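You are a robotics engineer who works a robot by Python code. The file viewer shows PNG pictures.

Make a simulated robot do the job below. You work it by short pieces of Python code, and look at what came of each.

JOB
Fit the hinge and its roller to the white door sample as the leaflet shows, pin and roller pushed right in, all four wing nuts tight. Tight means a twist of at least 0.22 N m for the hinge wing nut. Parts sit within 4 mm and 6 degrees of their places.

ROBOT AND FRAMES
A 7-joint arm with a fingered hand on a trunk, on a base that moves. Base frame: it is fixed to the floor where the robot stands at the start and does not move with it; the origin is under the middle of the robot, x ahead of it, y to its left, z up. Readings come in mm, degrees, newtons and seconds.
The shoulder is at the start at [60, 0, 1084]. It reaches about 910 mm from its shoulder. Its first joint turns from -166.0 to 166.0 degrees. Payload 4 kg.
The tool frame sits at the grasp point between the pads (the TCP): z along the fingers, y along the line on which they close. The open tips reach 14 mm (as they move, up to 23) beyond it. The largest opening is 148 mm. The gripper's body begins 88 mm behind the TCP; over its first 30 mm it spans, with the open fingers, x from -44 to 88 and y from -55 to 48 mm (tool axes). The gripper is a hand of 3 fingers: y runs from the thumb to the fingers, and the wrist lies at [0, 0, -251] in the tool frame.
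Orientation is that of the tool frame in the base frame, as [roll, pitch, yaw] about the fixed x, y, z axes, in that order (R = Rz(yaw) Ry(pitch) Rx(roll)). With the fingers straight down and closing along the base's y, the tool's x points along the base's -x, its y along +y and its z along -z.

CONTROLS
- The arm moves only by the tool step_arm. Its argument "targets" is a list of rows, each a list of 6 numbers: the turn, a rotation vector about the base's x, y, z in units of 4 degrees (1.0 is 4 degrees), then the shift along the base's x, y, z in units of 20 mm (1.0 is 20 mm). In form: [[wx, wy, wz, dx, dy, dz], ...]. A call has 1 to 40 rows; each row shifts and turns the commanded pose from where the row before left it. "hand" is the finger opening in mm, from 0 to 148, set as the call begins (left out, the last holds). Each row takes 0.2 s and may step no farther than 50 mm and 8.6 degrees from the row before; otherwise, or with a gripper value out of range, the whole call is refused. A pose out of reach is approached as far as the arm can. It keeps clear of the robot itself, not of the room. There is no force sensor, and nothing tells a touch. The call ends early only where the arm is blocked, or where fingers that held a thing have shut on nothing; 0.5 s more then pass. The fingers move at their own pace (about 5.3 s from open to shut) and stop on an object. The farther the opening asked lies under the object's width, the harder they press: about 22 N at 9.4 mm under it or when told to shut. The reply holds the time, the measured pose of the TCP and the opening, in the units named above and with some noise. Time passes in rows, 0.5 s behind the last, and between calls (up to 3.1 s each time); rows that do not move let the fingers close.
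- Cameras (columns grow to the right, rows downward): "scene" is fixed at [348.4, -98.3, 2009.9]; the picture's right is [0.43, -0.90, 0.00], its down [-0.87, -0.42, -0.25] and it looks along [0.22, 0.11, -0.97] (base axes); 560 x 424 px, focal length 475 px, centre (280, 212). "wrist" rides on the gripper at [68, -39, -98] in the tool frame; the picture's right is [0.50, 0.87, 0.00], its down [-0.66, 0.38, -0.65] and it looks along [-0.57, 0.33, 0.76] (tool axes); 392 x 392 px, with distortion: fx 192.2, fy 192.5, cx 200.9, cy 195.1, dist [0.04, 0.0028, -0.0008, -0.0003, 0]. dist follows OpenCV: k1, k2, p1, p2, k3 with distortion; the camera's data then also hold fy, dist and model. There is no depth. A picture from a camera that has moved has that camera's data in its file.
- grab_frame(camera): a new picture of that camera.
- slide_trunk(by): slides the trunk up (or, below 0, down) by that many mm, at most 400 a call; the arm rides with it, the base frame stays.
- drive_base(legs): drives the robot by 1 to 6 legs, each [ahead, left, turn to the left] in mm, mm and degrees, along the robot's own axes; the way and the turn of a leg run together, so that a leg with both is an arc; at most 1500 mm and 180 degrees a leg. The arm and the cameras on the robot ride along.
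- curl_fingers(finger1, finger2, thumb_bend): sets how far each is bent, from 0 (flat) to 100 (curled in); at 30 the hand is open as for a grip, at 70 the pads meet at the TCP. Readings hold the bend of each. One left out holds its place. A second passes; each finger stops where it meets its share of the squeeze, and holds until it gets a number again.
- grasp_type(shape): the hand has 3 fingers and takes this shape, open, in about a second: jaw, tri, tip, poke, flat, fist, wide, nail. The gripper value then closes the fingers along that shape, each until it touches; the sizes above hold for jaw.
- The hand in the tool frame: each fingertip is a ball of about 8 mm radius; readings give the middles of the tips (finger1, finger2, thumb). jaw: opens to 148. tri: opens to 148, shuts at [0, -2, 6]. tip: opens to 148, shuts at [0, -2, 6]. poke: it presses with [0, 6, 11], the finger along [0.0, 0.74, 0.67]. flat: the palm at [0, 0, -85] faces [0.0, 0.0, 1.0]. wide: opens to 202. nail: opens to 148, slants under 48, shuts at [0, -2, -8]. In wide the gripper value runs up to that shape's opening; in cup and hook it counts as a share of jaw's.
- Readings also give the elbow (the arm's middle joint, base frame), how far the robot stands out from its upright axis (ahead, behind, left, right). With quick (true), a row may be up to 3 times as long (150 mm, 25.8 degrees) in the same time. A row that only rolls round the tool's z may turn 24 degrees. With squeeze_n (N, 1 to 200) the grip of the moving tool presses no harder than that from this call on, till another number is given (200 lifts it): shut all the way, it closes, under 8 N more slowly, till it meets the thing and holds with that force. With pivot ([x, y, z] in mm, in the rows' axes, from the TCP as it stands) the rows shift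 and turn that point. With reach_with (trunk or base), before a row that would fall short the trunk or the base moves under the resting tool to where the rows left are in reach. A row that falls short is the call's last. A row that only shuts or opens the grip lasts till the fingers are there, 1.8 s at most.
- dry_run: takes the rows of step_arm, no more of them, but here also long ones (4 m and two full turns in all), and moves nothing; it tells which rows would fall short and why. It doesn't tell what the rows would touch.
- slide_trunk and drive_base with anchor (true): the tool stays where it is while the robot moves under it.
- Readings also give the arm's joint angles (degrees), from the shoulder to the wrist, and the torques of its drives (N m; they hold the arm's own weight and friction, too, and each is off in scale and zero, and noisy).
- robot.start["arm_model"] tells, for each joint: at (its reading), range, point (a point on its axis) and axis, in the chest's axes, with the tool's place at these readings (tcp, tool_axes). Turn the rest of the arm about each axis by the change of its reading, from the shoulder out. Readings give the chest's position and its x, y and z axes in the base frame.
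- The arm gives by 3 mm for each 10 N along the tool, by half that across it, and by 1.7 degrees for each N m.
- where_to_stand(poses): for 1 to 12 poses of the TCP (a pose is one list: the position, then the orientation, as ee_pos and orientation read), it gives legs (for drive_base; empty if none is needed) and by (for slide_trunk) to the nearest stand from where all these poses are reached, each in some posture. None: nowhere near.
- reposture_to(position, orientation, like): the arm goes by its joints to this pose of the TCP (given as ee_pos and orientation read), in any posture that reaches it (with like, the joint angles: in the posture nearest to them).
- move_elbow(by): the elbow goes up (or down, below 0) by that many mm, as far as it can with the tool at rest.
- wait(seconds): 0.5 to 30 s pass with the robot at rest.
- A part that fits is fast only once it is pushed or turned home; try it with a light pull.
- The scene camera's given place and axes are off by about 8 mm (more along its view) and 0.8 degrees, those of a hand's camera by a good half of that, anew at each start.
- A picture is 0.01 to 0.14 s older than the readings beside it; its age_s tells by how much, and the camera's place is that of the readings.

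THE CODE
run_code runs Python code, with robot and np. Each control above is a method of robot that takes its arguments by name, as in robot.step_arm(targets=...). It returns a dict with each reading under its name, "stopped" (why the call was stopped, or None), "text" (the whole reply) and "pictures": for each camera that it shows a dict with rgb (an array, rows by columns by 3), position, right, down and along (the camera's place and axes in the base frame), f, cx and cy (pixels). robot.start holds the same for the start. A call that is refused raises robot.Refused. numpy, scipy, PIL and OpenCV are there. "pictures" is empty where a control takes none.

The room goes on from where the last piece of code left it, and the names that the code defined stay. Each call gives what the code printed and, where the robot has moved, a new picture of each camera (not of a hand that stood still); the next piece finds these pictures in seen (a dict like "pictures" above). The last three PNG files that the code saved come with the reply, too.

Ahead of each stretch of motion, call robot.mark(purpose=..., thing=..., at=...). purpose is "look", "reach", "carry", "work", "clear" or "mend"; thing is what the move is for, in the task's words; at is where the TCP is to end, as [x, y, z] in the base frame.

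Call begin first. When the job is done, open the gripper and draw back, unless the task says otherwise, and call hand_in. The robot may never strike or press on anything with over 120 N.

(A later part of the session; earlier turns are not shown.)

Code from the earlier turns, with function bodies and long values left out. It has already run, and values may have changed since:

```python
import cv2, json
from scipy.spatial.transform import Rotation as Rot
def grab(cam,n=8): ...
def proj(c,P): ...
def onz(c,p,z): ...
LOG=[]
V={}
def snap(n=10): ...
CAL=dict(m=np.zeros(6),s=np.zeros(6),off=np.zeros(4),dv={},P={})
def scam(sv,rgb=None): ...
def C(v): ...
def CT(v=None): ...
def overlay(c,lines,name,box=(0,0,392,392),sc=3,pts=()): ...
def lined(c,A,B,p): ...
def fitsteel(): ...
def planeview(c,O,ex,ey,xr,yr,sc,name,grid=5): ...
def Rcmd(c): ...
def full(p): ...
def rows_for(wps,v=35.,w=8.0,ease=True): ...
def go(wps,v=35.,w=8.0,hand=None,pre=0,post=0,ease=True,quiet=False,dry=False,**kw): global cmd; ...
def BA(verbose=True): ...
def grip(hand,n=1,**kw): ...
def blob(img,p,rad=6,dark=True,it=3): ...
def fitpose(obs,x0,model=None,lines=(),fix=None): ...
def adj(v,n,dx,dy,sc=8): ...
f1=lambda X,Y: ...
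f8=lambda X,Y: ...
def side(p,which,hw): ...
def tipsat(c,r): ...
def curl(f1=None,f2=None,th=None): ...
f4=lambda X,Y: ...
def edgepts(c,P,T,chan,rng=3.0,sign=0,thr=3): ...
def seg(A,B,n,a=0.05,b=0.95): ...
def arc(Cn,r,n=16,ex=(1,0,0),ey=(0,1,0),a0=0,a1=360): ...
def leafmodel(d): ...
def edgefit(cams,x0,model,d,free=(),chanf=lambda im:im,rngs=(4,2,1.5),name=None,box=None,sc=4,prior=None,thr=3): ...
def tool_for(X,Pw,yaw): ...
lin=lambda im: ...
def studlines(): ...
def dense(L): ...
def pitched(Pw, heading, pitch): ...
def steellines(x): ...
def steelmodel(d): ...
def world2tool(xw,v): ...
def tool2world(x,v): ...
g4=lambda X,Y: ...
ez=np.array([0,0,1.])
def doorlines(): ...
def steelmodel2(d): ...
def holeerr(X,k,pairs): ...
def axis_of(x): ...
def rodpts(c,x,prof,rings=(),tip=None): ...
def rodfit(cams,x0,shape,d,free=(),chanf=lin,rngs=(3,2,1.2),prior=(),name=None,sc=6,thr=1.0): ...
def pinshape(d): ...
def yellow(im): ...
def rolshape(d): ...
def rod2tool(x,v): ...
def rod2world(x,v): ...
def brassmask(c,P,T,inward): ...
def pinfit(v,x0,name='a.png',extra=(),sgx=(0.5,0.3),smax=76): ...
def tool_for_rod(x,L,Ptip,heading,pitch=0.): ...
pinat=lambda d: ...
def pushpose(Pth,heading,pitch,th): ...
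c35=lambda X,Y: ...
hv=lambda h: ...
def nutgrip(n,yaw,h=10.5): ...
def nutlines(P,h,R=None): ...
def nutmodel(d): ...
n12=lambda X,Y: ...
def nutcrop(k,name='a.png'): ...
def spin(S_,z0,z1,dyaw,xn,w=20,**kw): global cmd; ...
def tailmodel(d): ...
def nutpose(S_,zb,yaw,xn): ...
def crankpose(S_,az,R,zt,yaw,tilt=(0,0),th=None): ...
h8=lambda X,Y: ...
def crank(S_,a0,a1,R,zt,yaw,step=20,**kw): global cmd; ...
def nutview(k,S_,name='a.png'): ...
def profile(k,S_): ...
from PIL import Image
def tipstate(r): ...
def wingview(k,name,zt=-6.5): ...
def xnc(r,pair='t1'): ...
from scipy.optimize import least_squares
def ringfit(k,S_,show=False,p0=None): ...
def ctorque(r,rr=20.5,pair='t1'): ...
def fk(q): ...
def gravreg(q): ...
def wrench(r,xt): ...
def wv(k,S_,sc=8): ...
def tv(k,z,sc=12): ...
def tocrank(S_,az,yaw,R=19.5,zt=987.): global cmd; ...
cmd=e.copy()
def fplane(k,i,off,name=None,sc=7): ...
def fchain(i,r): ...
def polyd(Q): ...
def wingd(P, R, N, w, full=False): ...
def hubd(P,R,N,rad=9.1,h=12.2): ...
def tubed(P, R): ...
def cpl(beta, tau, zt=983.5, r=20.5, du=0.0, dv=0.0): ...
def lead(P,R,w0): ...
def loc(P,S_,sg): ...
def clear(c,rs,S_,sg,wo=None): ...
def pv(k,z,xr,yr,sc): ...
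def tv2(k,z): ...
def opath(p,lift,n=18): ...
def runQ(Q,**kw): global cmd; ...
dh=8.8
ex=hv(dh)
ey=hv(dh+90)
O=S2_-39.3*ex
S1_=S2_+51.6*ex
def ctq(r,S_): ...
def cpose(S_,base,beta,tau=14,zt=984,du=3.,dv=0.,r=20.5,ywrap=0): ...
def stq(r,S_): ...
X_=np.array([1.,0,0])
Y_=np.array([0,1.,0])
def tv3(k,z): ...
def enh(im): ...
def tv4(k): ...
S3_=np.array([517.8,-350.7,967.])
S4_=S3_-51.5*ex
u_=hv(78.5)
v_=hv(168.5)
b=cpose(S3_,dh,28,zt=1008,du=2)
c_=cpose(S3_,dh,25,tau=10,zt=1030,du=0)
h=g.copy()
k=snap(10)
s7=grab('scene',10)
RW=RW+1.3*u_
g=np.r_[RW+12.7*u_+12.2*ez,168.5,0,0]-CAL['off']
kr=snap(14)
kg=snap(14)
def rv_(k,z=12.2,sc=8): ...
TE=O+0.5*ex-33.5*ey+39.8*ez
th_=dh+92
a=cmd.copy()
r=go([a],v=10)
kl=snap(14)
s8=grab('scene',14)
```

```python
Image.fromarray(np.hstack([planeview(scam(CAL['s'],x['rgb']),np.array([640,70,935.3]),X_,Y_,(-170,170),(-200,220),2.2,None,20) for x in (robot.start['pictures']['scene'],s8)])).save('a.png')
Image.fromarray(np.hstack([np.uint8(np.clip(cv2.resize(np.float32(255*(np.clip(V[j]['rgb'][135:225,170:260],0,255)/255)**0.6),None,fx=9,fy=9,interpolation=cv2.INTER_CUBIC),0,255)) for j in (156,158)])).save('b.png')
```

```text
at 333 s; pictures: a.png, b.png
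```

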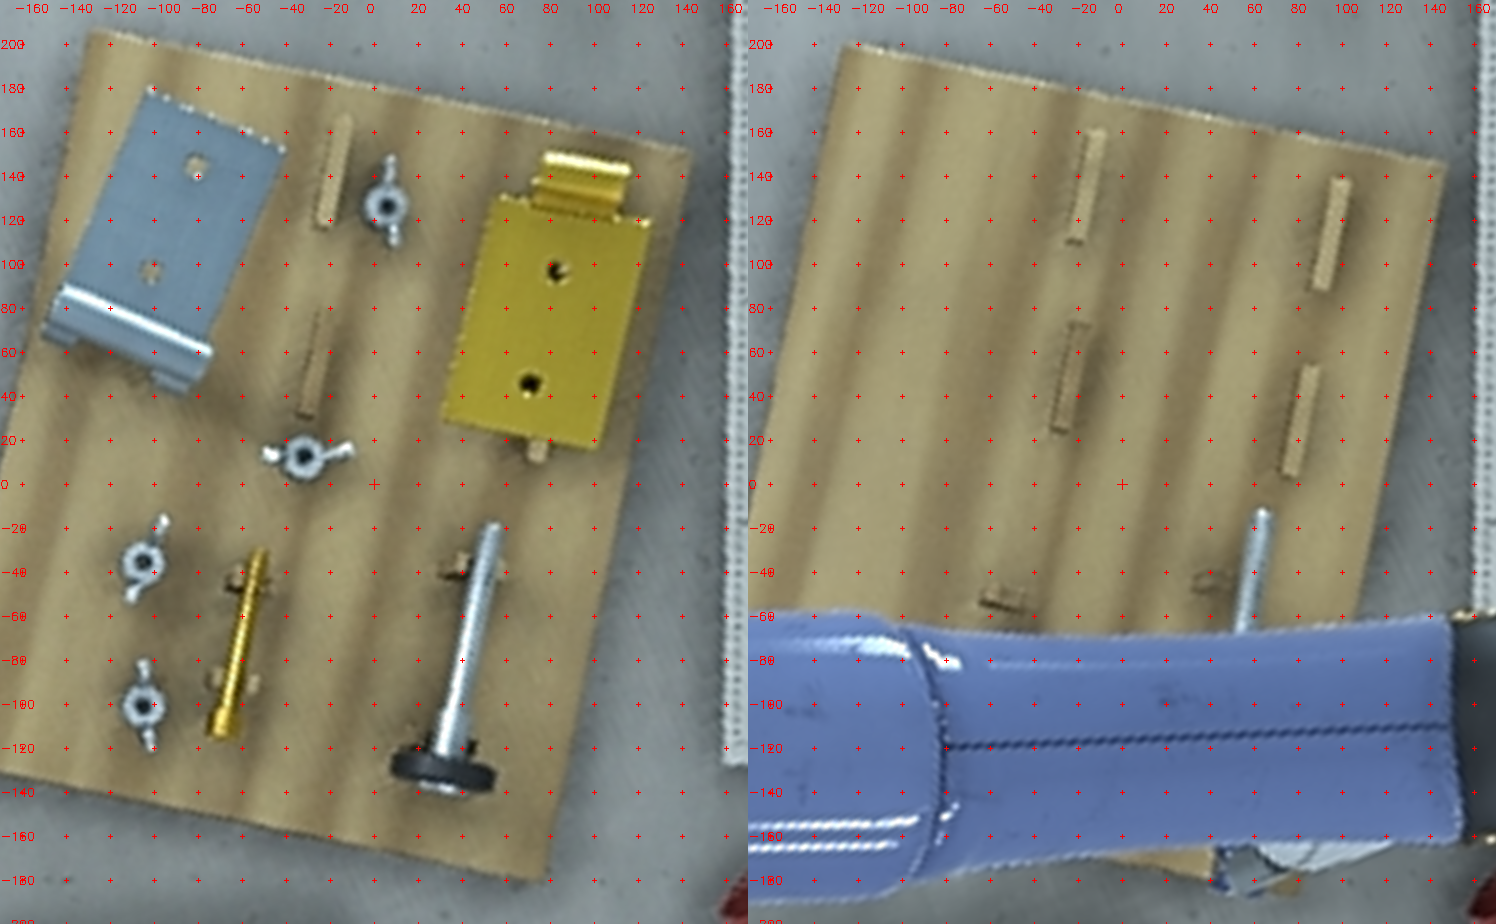

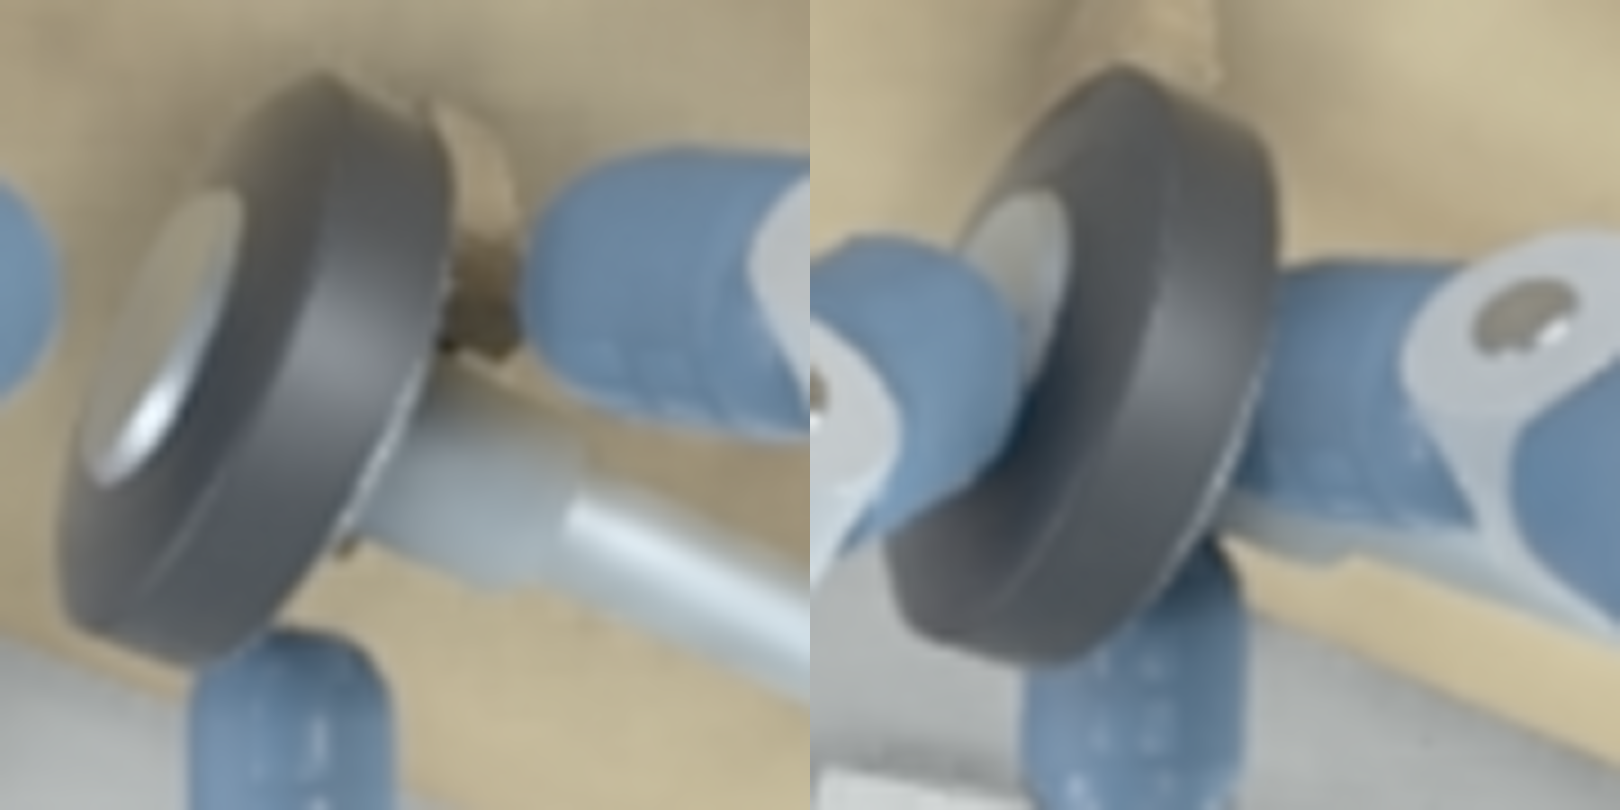

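```python
def rolpts(c,x,d):
    R,c0,c1,rcap,scap,rc,rs=d
    a=axis_of(x); v=x[:3]-c['position']; n=np.cross(a,v); n/=np.linalg.norm(n); u=np.cross(n,a); n=n*np.sign(n[0]); D=abs(v@u); P=[];T=[]
    def ring(s0,r,a0,a1,m):
        t=np.radians(np.linspace(a0,a1,m))[:,None]; P.append(x[:3]+a*s0+r*(n*np.cos(t)-u*np.sin(t))); T.append(-n*np.sin(t)-u*np.cos(t))
    def sil(s0,s1,r,sg,m):
        o=r*(sg*n*np.sqrt(1-(r/D)**2)-u*r/D); P.append(x[:3]+o+a*np.linspace(s0,s1,m)[:,None]); T.append(np.tile(a,(m,1)))
    ring(c1,R,22,55,8); ring(c1,R,135,160,5); ring(c0,R,-25,3,7); ring(c0,R,178,192,4)
    sil(c0+2,c1-2,R,1,4); sil(c0+2,c1-2,R,-1,4)
    ring(scap,rcap,-25,75,12)
    sil(26,33,rc,-1,5); sil(39,62,rs,-1,16)
    return np.vstack(P),np.vstack(T)
def rolfit(k,x0,d,free=(),prior=(),extra=None):
    c=CT(k); ch=255*(np.clip(c['rgb'],0,255)/255)**0.8; x=np.r_[x0[:5],[d[i] for i in free]].astype(float); d=np.array(d,float)
    def mp(x): dd=d.copy(); dd[list(free)]=x[5:]; return rolpts(c,x,dd)
    for rng in (2.5,1.5,1.0):
        e,n,ok=edgepts(c,*mp(x),ch,rng,thr=1.5)
        def res(x):
            r=(((proj(c,mp(x)[0])-e)*n).sum(1))[ok]; r=np.sign(r)*0.3*np.sqrt(np.log1p((r/0.3)**2))
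            return np.r_[r,[((x[i] if isinstance(i,int) else i(x))-v)/sg*0.2 for i,v,sg in prior]]
        so=least_squares(res,x); x=so.x
    print(k,x,'n',ok.sum(),'med',np.median(abs(so.fun)).round(3),'sd',np.sqrt(np.diag(np.linalg.inv(so.jac.T@so.jac)))[:5]*0.15)
    box=(170,135,280,225); im=overlay(c,[],None,box,7)
    for a in proj(c,mp(x)[0]): cv2.circle(im,tuple(np.round(((a-box[:2]+.5)*7-.5)*16).astype(int).tolist()),26,(255,0,0),-1,cv2.LINE_AA,4)
    for a in e[ok]: cv2.circle(im,tuple(np.round(((a-box[:2]+.5)*7-.5)*16).astype(int).tolist()),16,(0,255,255),-1,cv2.LINE_AA,4)
    return x,im
d0=[23,4,14.5,12,1.5,7.4,5.3]
x6,i6=rolfit(156,[0,-13,12.2,90,0],d0,free=(0,1,2,3,4,5),prior=[(1,-13,.05),(2,12.2,.7),(4,0,.3),(10,7.4,.2)])
d1=np.r_[x6[5:],5.3]
x7,i7=rolfit(157,x6[:5]+[0,2,0,0,0],d1)
x8,i8=rolfit(158,[0,-11,11,90,8],d1)
Image.fromarray(np.hstack([i6,i8])).save('a.png')
sc8=scam(CAL['s'],s8['rgb'])
for x,k,z in ((x6,156,0),(x8,158,40)):
    xw=rod2world(x,k); tip=xw[:3]+119*axis_of(xw); q=onz(sc8,proj(sc8,tip)[0],967.3+z)-RW; print(xw,tip,q@u_,q@v_)
```

```text
156 [  0.79 -13.    12.    89.64   0.22  22.31   3.81  12.84  12.09   1.62   7.63] n 61 med 0.105 sd [0.31 0.04 0.5  0.16 0.2 ]
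157 [  0.7  -11.22  12.96  89.6   -0.09] n 64 med 0.153 sd [0.09 0.05 0.16 0.16 0.23]
158 [  0.82 -11.98  12.36  89.42   6.21] n 64 med 0.116 sd [0.08 0.05 0.13 0.17 0.22]
[659.32 -69.36 967.32  78.7   -0.16] [682.63  47.34 967.  ] 118.8223653265921 0.924249583358703
[ 659.56  -68.46 1007.92   78.84   -6.27] [682.45  47.59 994.91] 116.57552956740491 4.700094473065878
at 333 s; pictures: a.png
```

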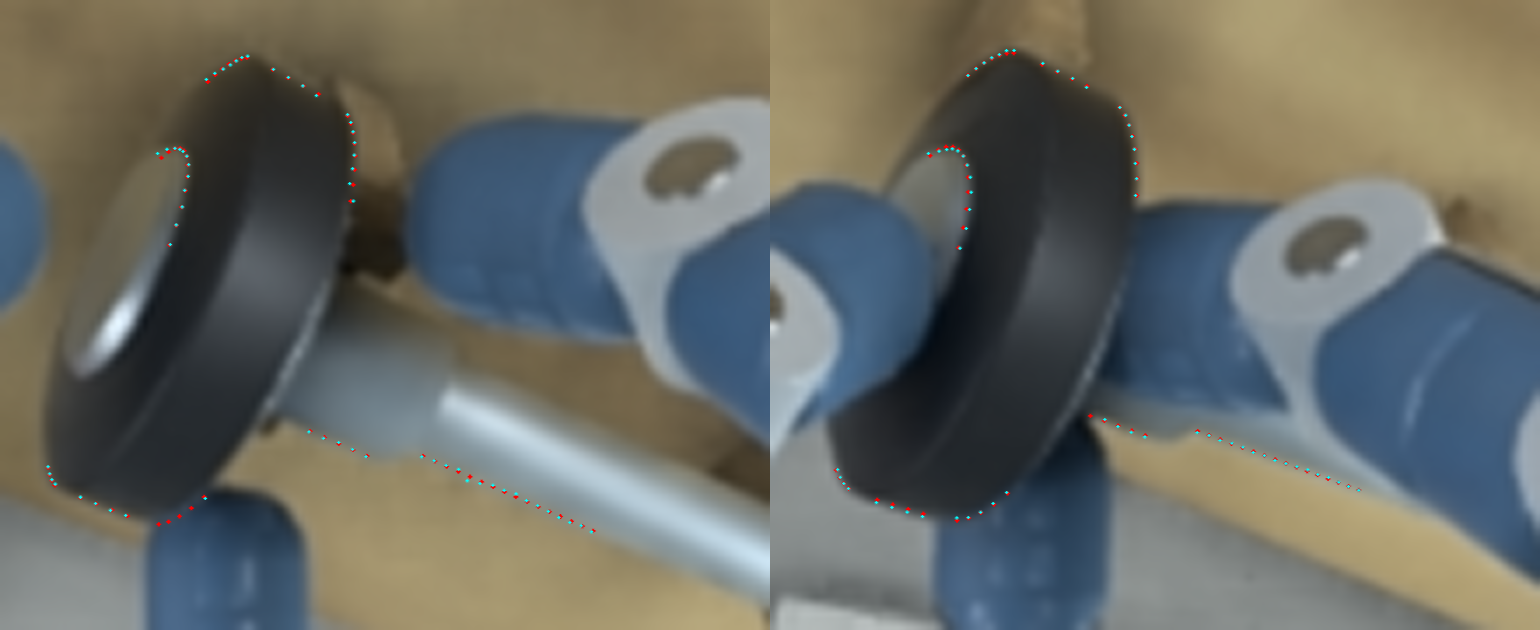

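```python
def tubel(c,x,L=68.8,r=9.3):
    a=axis_of(x); P,T=rodpts(c,x,[(0,L,r,2)]); n=np.cross(a,ez); t=np.linspace(0,2*np.pi,25)[:,None]
    return [np.linspace(P[0],P[1],8),np.linspace(P[2],P[3],8)]+[x[:3]+a*s_+r_*(n*np.cos(t)+ez*np.sin(t)) for s_,r_ in ((0,r),(0,6.25),(L,r))]
xt0=np.r_[TE,th_,0]
def tubeims(x,js,name):
    ims=[]
    for j in js:
        c=C(j); p=proj(c,x[:3]+25*axis_of(x))[0].astype(int); x0=int(np.clip(p[0]-70,0,252)); y0=int(np.clip(p[1]-55,0,282))
        ims.append(overlay(c,tubel(c,x),None,(x0,y0,x0+140,y0+110),4))
    Image.fromarray(np.vstack([np.hstack(ims[i:i+3]) for i in range(0,len(ims),3)])).save(name)
tubeims(xt0,(123,130,131,133,144,149,151,152,154),'a.png')
```

```text
at 333 s; pictures: a.png
```

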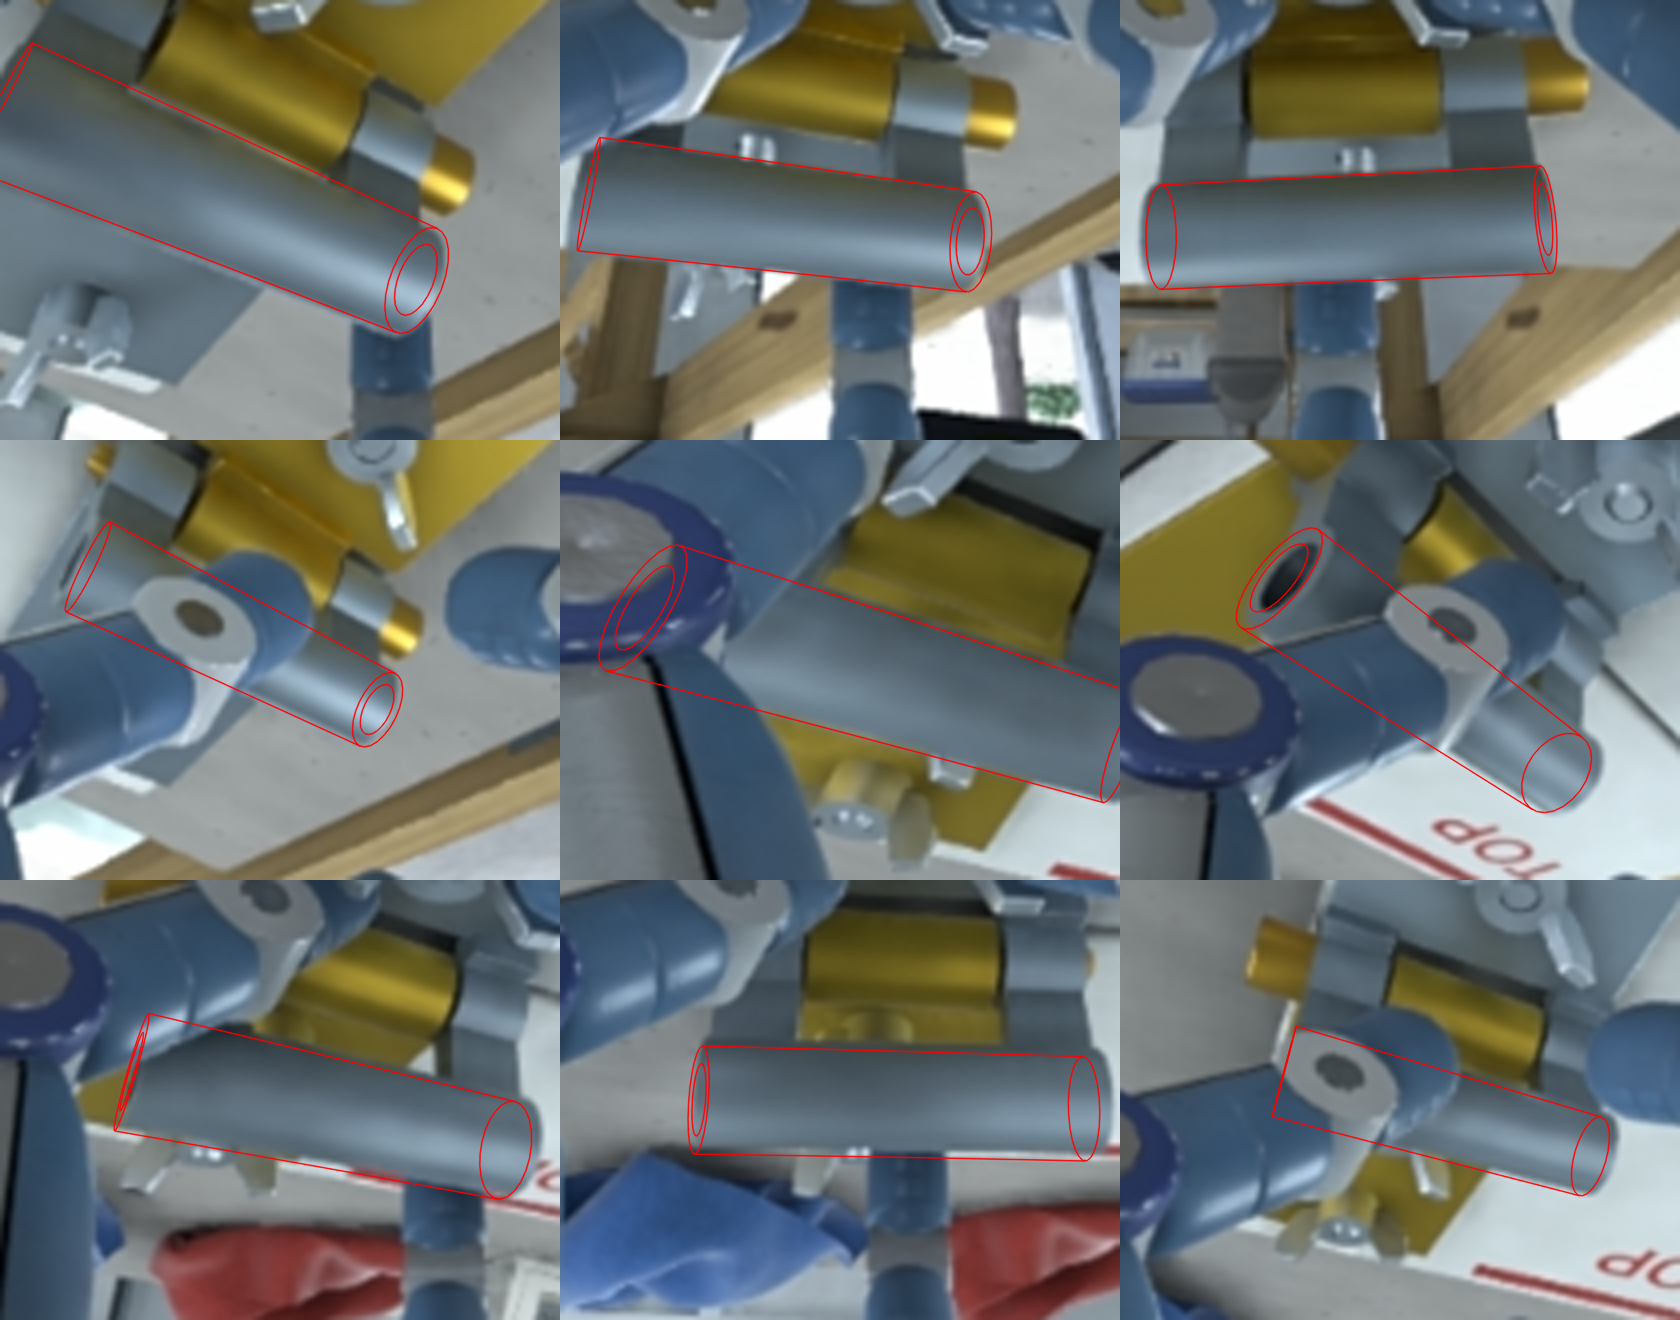

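```python
TE=O+0.2*ex-33.7*ey+39.1*ez; th_=101.0; at_=hv(th_); LR=119.
pre=tool_for_rod(x8,LR,TE-12*at_,th_)-CAL['off']; print(pre)
wp=[[650,-150,1052,173,1,0],np.r_[pre[:3]+[14,22,30],189,pre[4:]*0.9],pre]
r=go(wp,v=32,w=6); print(wrench(r,[0,0,6])); k=snap(14)
x9,i9=rolfit(k,x8,d1); Image.fromarray(i9).save('a.png')
xw=rod2world(x9,k); tip=xw[:3]+LR*axis_of(xw); print(xw,(tip-TE)@np.c_[hv(th_-90),at_,ez])
overlay(C(k),tubel(C(k),np.r_[TE,th_,0]),'b.png',(192,100,392,340),5)
s9=grab('scene',14); planeview(scam(CAL['s'],s9['rgb']),TE,at_,hv(th_+90),(-90,90),(-40,40),7,'c.png',10);
```

```text
[ 587.52 -495.37 1019.74  190.49    6.09    1.18]
rows 18 t 336.7 stop None 
 cmd [ 587.52 -495.37 1019.74  190.49    6.09    1.18] ee [608.2, -448.9, 1048.6] [174.9, -0.2, -172.6] gap 17.9 bend [67.0, 67.0, 65.0] 
 tips [[11.7, 8.2, 5.5], [-10.6, 9.6, 4.8], [0.4, -15.3, 5.0]] 
 q [42.4, 64.6, 4.9, 13.4, -1.2, 105.9, -138.0] tau [-0.22, -29.75, 0.26, -8.7, 0.07, 0.0, -0.02]
[ 0.12 -0.    0.01 -0.    0.    0.  ]
view 159
159 [  0.93 -12.45  12.16  89.23   5.76] n 64 med 0.194 sd [0.08 0.05 0.13 0.17 0.23]
[ 595.51 -490.59 1016.48   98.15   -0.67] [15.3   1.58  8.98]
at 337 s; pictures: scene, wrist, a.png, b.png, c.png
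```

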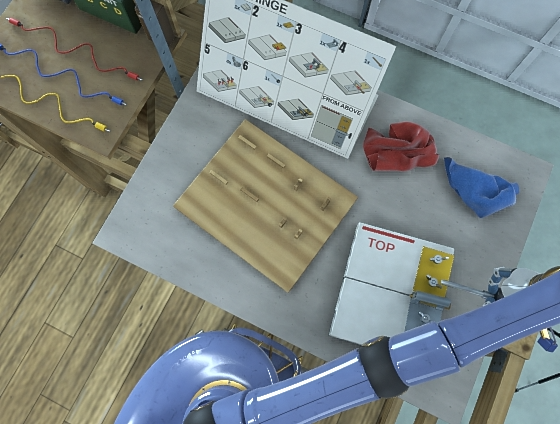

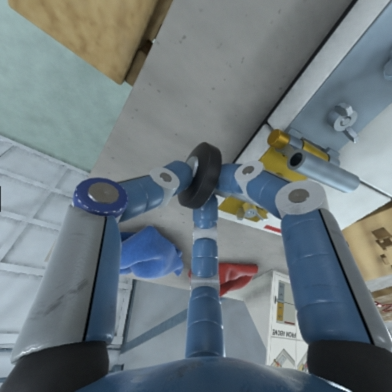

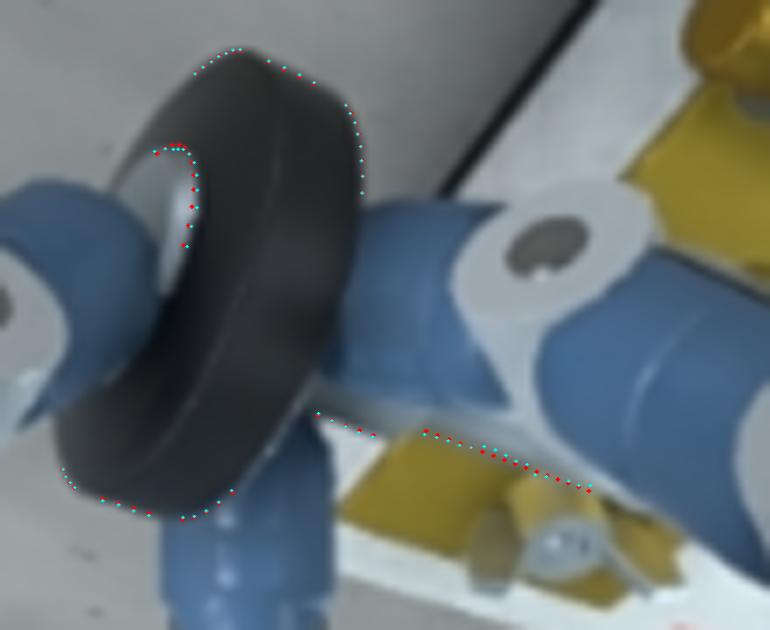

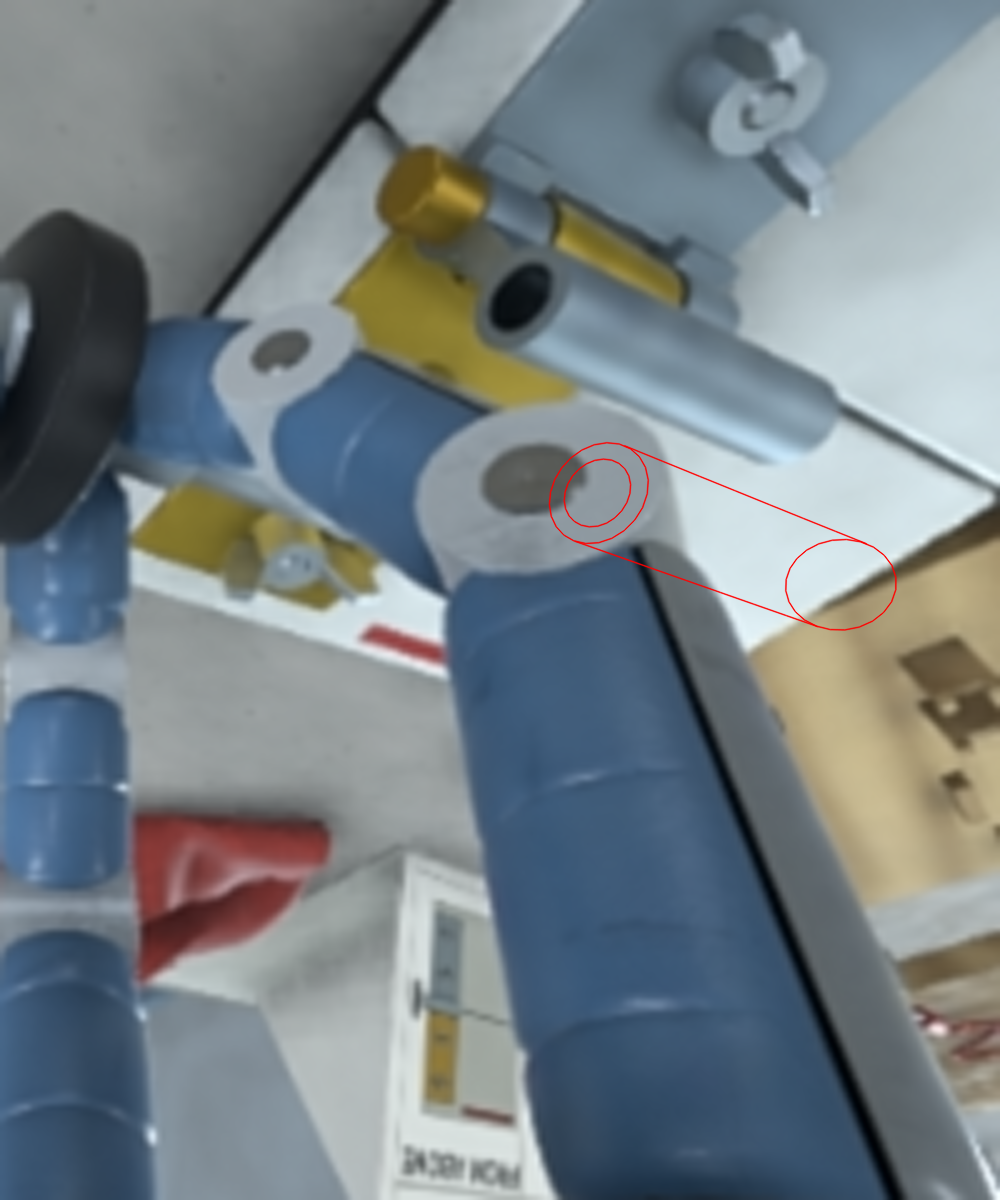

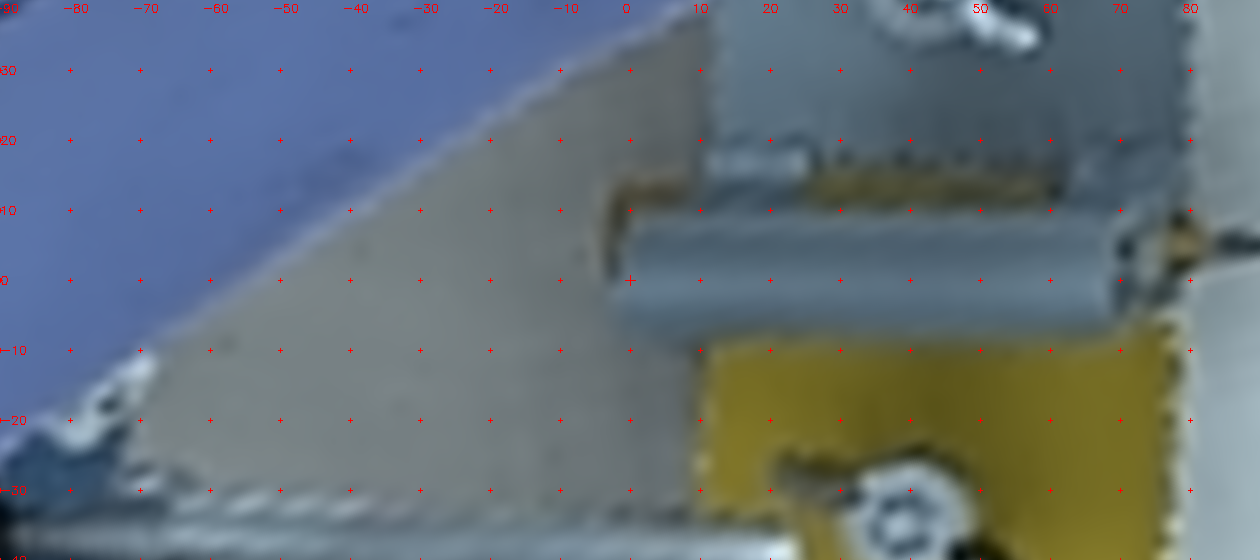

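```python
print(LOG[-1]['text'][-420:])
r=robot.drive_base(legs=[[0,-75,0]]); print(r['text'])
```

```text
reach, approached as far as the arm can: row 15 (row 15: the arm is stretched; short by 9.0 mm and 1.0 degrees)
joints allow a turn about the tool's z of: [310.0, -30.0]
trunk travel left (down, up): [-519.0, 71.0]
robot x, y, heading: [85.8, -48.5, -0.2]
stands out: [582.0, 340.0, 312.0, 477.0]
chest position: [83.8, -49.9, 1084.8]
chest axes: [[1.0, -0.0017, -0.0001], [0.0017, 1.0, -0.0002], [0.0001, 0.0002, 1.0]]
time: 338.2
ee_pos: [608.1, -522.6, 1049.1]
orientation: [174.9, -0.3, -172.5]
finger_gap: 17.9
shape: jaw
bend: [67.0, 67.0, 65.0]
fingertips: [[11.7, 8.2, 5.5], [-10.6, 9.6, 4.8], [0.4, -15.3, 5.0]]
joint angles: [42.4, 64.6, 4.9, 13.6, -1.3, 105.9, -137.9]
joint torques: [-0.02, -30.65, 0.26, -9.33, 0.11, 0.05, -0.03]
elbow: [379.8, -338.3, 1197.1]
trunk travel left (down, up): [-520.0, 70.0]
robot x, y, heading: [85.5, -125.5, 0.3]
stands out: [582.0, 340.0, 320.0, 477.0]
chest position: [84.2, -126.0, 1084.7]
chest axes: [[1.0, 0.0, -0.0002], [0.0, 1.0, 0.0], [0.0002, 0.0, 1.0]]
at 338 s; pictures: scene, wrist
```

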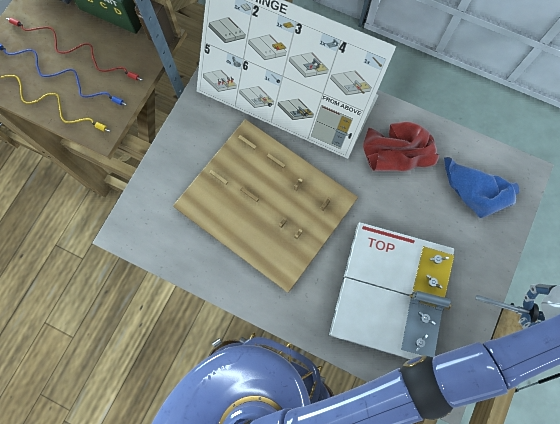

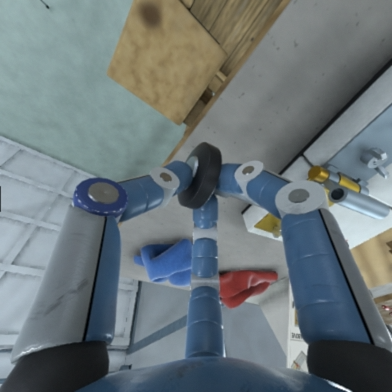

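```python
def cmd_of(r):
    R=Rot.from_euler('xyz',r['orientation'],degrees=True).as_matrix()
    o=least_squares(lambda x:Rot.from_matrix(Rcmd(np.r_[0,0,0,x])@R.T).as_rotvec(),cmd[3:]); return np.r_[r['ee_pos'],o.x]-CAL['off']
V[159]['cmd']=cmd_of(V[159]['r']); V[159]['touch']=True
cmd=cmd_of(r); r['cmd']=cmd.copy(); LOG.append(r); print(cmd)
x8m=np.array([0.87,-12.2,12.26,89.35,6.05])
pre=tool_for_rod(x8m,LR,TE-14*at_,th_)-CAL['off']
go([pre],v=12,w=4,dry=True)
r=go([pre],v=12,w=4); print(cmd_of(r)-cmd,r['text'][-150:]); k=snap(14)
x9,i9=rolfit(k,x8,d1)
xw=rod2world(x9,k); tip=xw[:3]+LR*axis_of(xw); print(xw,(tip-TE)@np.c_[hv(th_-90),at_,ez])
def feat(c): return tubel(c,np.r_[TE,th_,0])+[np.array([TE-29.7*ez-at_*s_+7.2*(hv(th_-90)*np.cos(t)+ez*np.sin(t)) for t in np.linspace(0,6.283,25)]) for s_ in (0,12)]+[np.array([np.r_[S[:2],983.2]+9*hv(t) for t in range(0,361,15)]) for S in (S3_,S4_,S1_)]
Image.fromarray(np.hstack([overlay(C(j),feat(C(j)),None,(232,90,392,270),5) for j in (159,k)])).save('b.png')
s9=grab('scene',14); planeview(scam(CAL['s'],s9['rgb']),TE,at_,hv(th_+90),(-100,80),(-30,30),8,'c.png',5);
```

```text
[ 607.79 -522.65 1049.16  187.55    5.02    0.96]
5 every row is in reach
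fingertips at the last pose, as now bent (base frame): [[575.0, -490.0, 1015.0], [597.0, -486.0, 1015.0], [591.0, -512.0, 1013.0]]
rows 5 t 339.7 stop None 
 cmd [ 587.92 -497.05 1019.64  190.42    5.94    1.15] ee [587.9, -495.7, 1020.2] [174.1, 0.3, -169.8] gap 19.2 bend [67.0, 67.0, 64.0] 
 tips [[11.7, 8.2, 5.5], [-10.6, 9.6, 4.8], [0.4, -15.3, 5.0]] 
 q [44.1, 47.7, 5.8, 51.3, -0.4, 85.5, -140.1] tau [0.06, -27.28, 0.67, -9.98, 0.2, 0.15, -0.03]
[-0.33  1.3   0.62 -0.13 -0.08 -0.4 ] out: [562.0, 340.0, 320.0, 456.0]
chest position: [84.2, -125.8, 1084.3]
chest axes: [[1.0, 0.0, -0.0002], [0.0, 1.0, 0.0001], [0.0002, -0.0001, 1.0]]
view 160
160 [  0.86 -12.92  11.94  89.95   6.61] n 57 med 0.168 sd [0.08 0.05 0.13 0.17 0.24]
[ 589.54 -508.06 1006.64  100.25   -0.7 ] [  1.75 -14.3   -0.92]
at 340 s; pictures: scene, wrist, b.png, c.png
```

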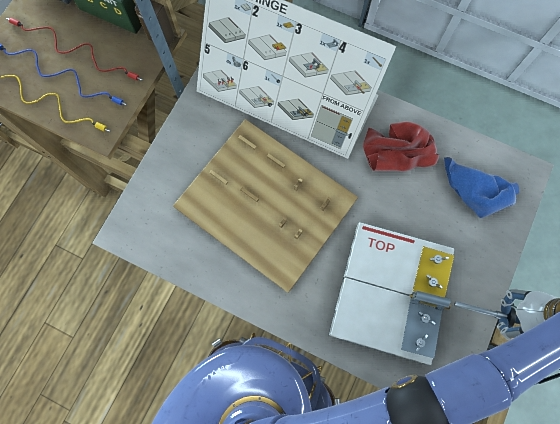

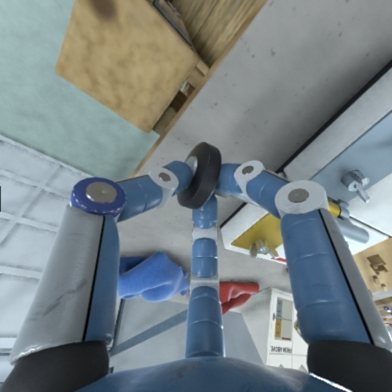

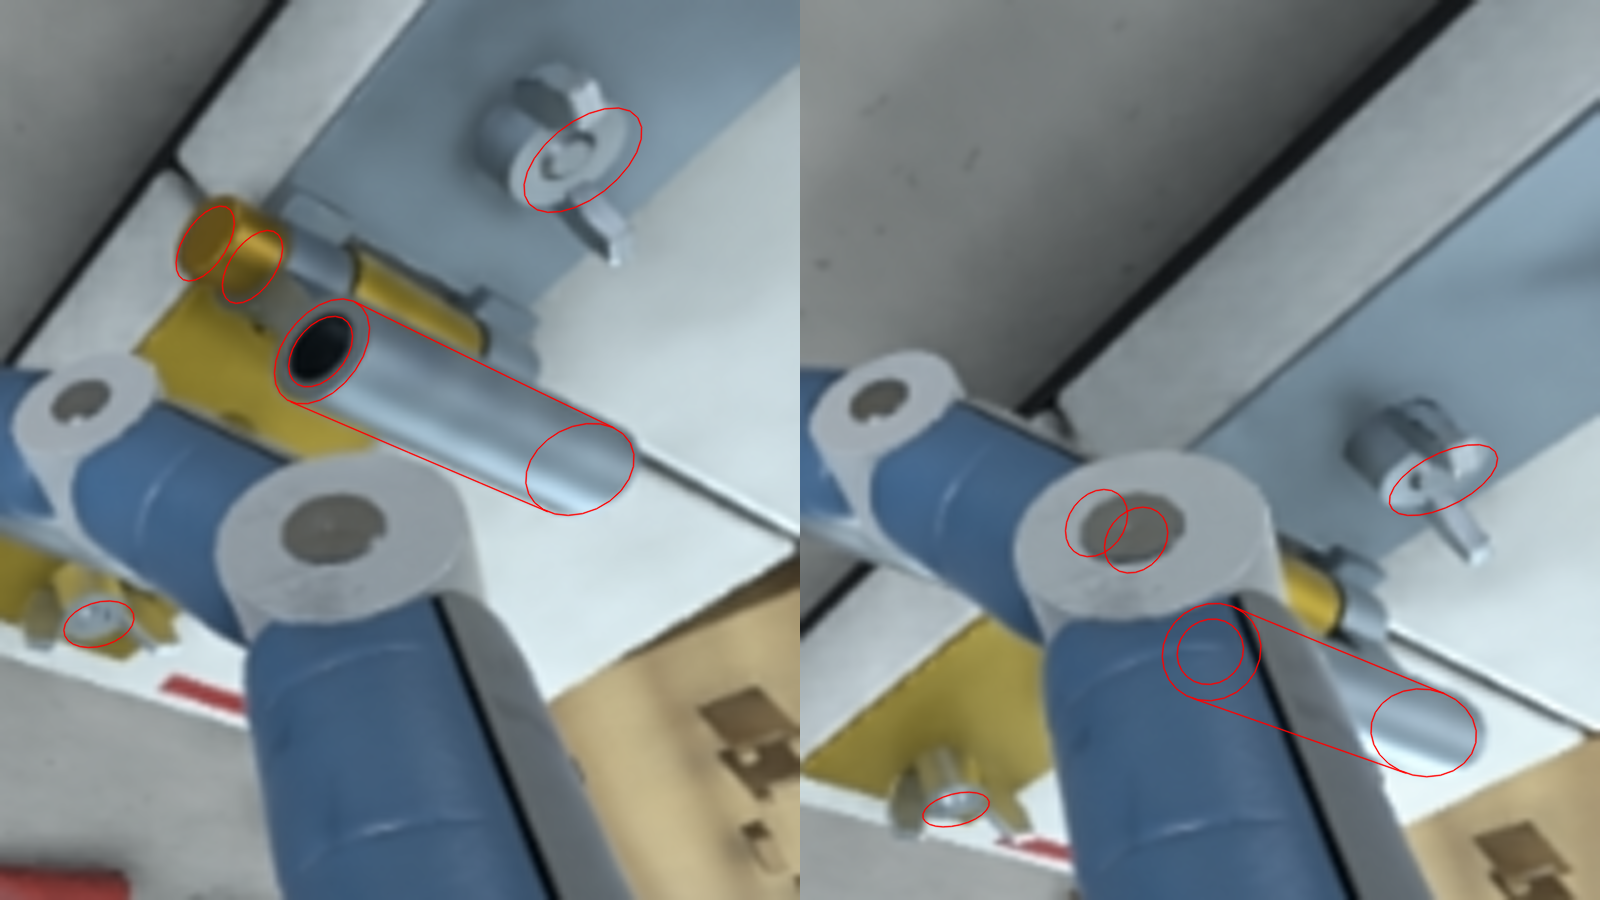

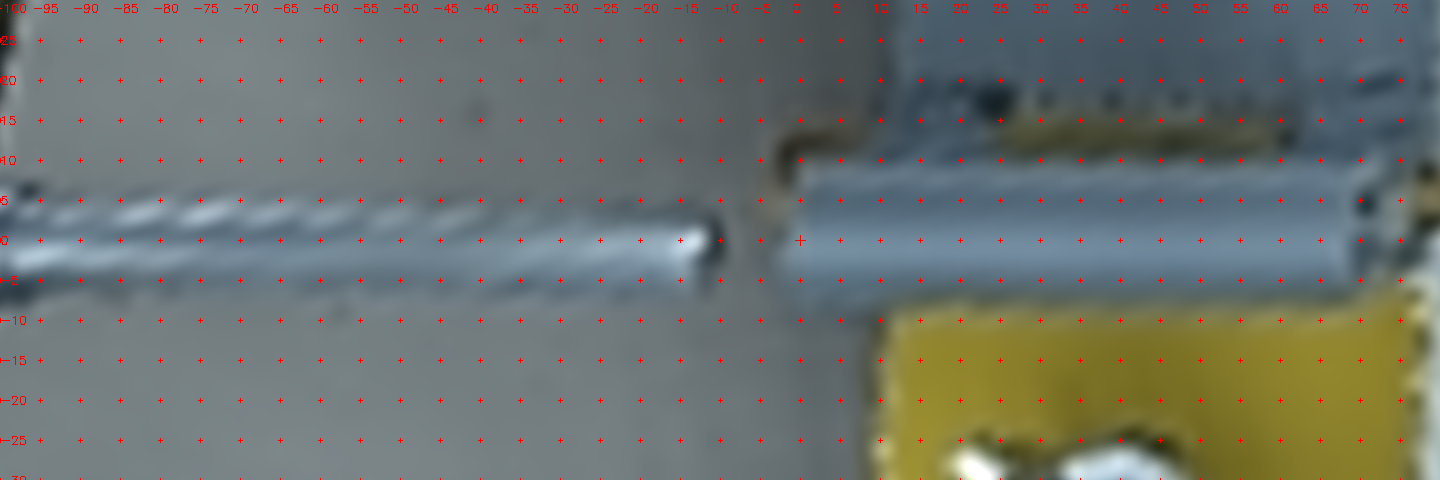

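```python
xr=np.array([0.87,-12.2,12.1,90.1,6.35])
def rp(s_,dx=0,dz=0): return tool_for_rod(xr,LR,TE+s_*at_+(dx-0.35)*hv(th_-90)+dz*ez,th_)-CAL['off']
r=go([rp(-6),rp(7)],v=4,w=3); w=wrench(r,[0,0,12]); print(w); k=snap(10); x9,i9=rolfit(k,x9,d1)
s9=grab('scene',14); planeview(scam(CAL['s'],s9['rgb']),TE,at_,hv(th_+90),(-100,80),(-30,30),8,'c.png',5);
```

```text
rows 7 t 341.6 stop None 
 cmd [ 583.42 -476.58 1019.53  191.17    6.23    1.21] ee [584.9, -476.2, 1020.1] [173.8, 0.0, -168.8] gap 18.4 bend [67.0, 67.0, 64.0] 
 tips [[12.0, 8.1, 5.6], [-11.3, 8.3, 5.2], [-1.4, -17.8, 5.4]] 
 q [43.4, 44.3, 6.4, 57.8, -0.3, 82.9, -139.9] tau [0.15, -27.42, 0.73, -9.53, 0.25, 0.07, 0.0]
[ 0.16  0.29  1.62  0.01 -0.02 -0.02]
view 161
161 [  0.87 -13.27  12.38  89.46   5.99] n 64 med 0.156 sd [0.09 0.05 0.13 0.17 0.23]
at 342 s; pictures: scene, wrist, c.png
```

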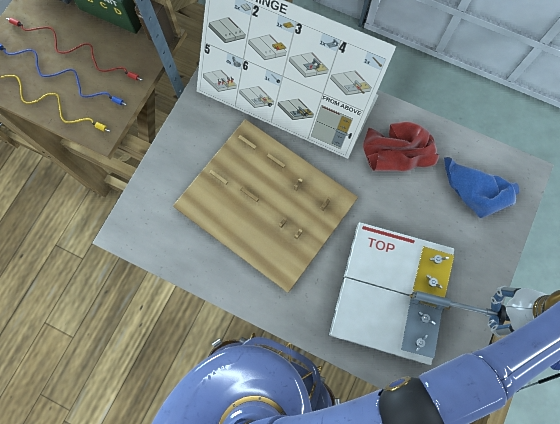

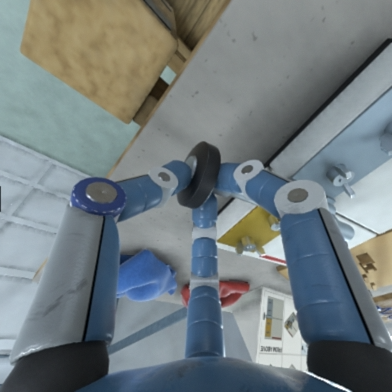

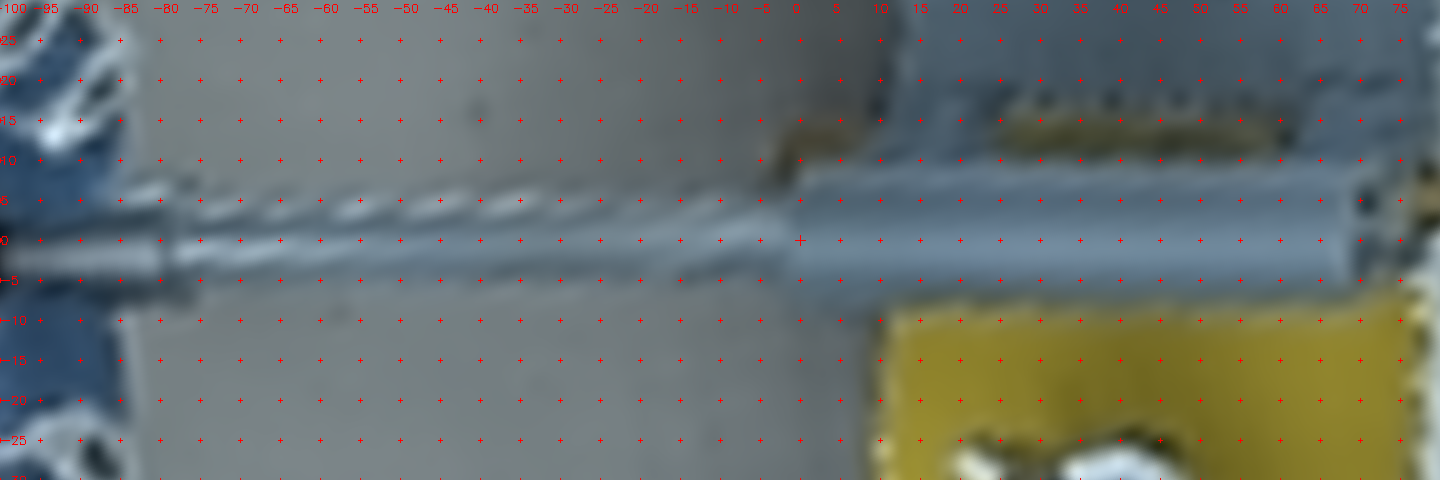

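```python
robot.mark(purpose="work",thing="roller",at=[float(x) for x in rp(88)[:3]])
r=go([rp(45,-0.4)],v=10); w=wrench(r,[0,0,12]); print(w)
if np.hypot(w[0],w[1])<4:
    r=go([rp(81,-0.5)],v=10); w=wrench(r,[0,0,12]); print(w)
k=snap(10); x9,i9=rolfit(k,x9,d1)
s9=grab('scene',14); planeview(scam(CAL['s'],s9['rgb']),TE,at_,hv(th_+90),(-60,110),(-30,30),8,'c.png',5); Image.fromarray(rv_(k,15)).save('a.png')
```

```text
rows 5 t 342.9 stop None 
 cmd [ 575.77 -439.35 1019.53  191.17    6.23    1.21] ee [577.2, -440.3, 1018.8] [173.6, 0.0, -168.7] gap 19.2 bend [67.0, 68.0, 64.0] 
 tips [[12.0, 8.1, 5.6], [-11.3, 8.3, 5.2], [-1.4, -17.8, 5.4]] 
 q [42.0, 37.9, 7.0, 69.3, 0.0, 77.7, -137.5] tau [-0.15, -24.37, 0.52, -9.85, 0.17, 0.14, -0.02]
[-0.08  0.13  1.56  0.02 -0.   -0.  ]
rows 5 t 344.3 stop None 
 cmd [ 568.81 -404.03 1019.53  191.17    6.23    1.21] ee [568.5, -403.6, 1019.5] [173.6, 0.1, -168.8] gap 18.6 bend [67.0, 67.0, 64.0] 
 tips [[12.0, 8.1, 5.6], [-11.3, 8.3, 5.2], [-1.4, -17.8, 5.4]] 
 q [40.4, 32.8, 7.7, 77.9, 0.4, 74.0, -135.1] tau [0.23, -21.81, 0.76, -9.3, 0.23, 0.1, -0.08]
[ 0.14  0.34  0.06  0.03 -0.01  0.05]
view 162
162 [  0.71 -13.39  12.8   89.86   5.71] n 59 med 0.174 sd [0.09 0.05 0.13 0.16 0.23]
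at 344 s; pictures: scene, wrist, c.png, a.png
```

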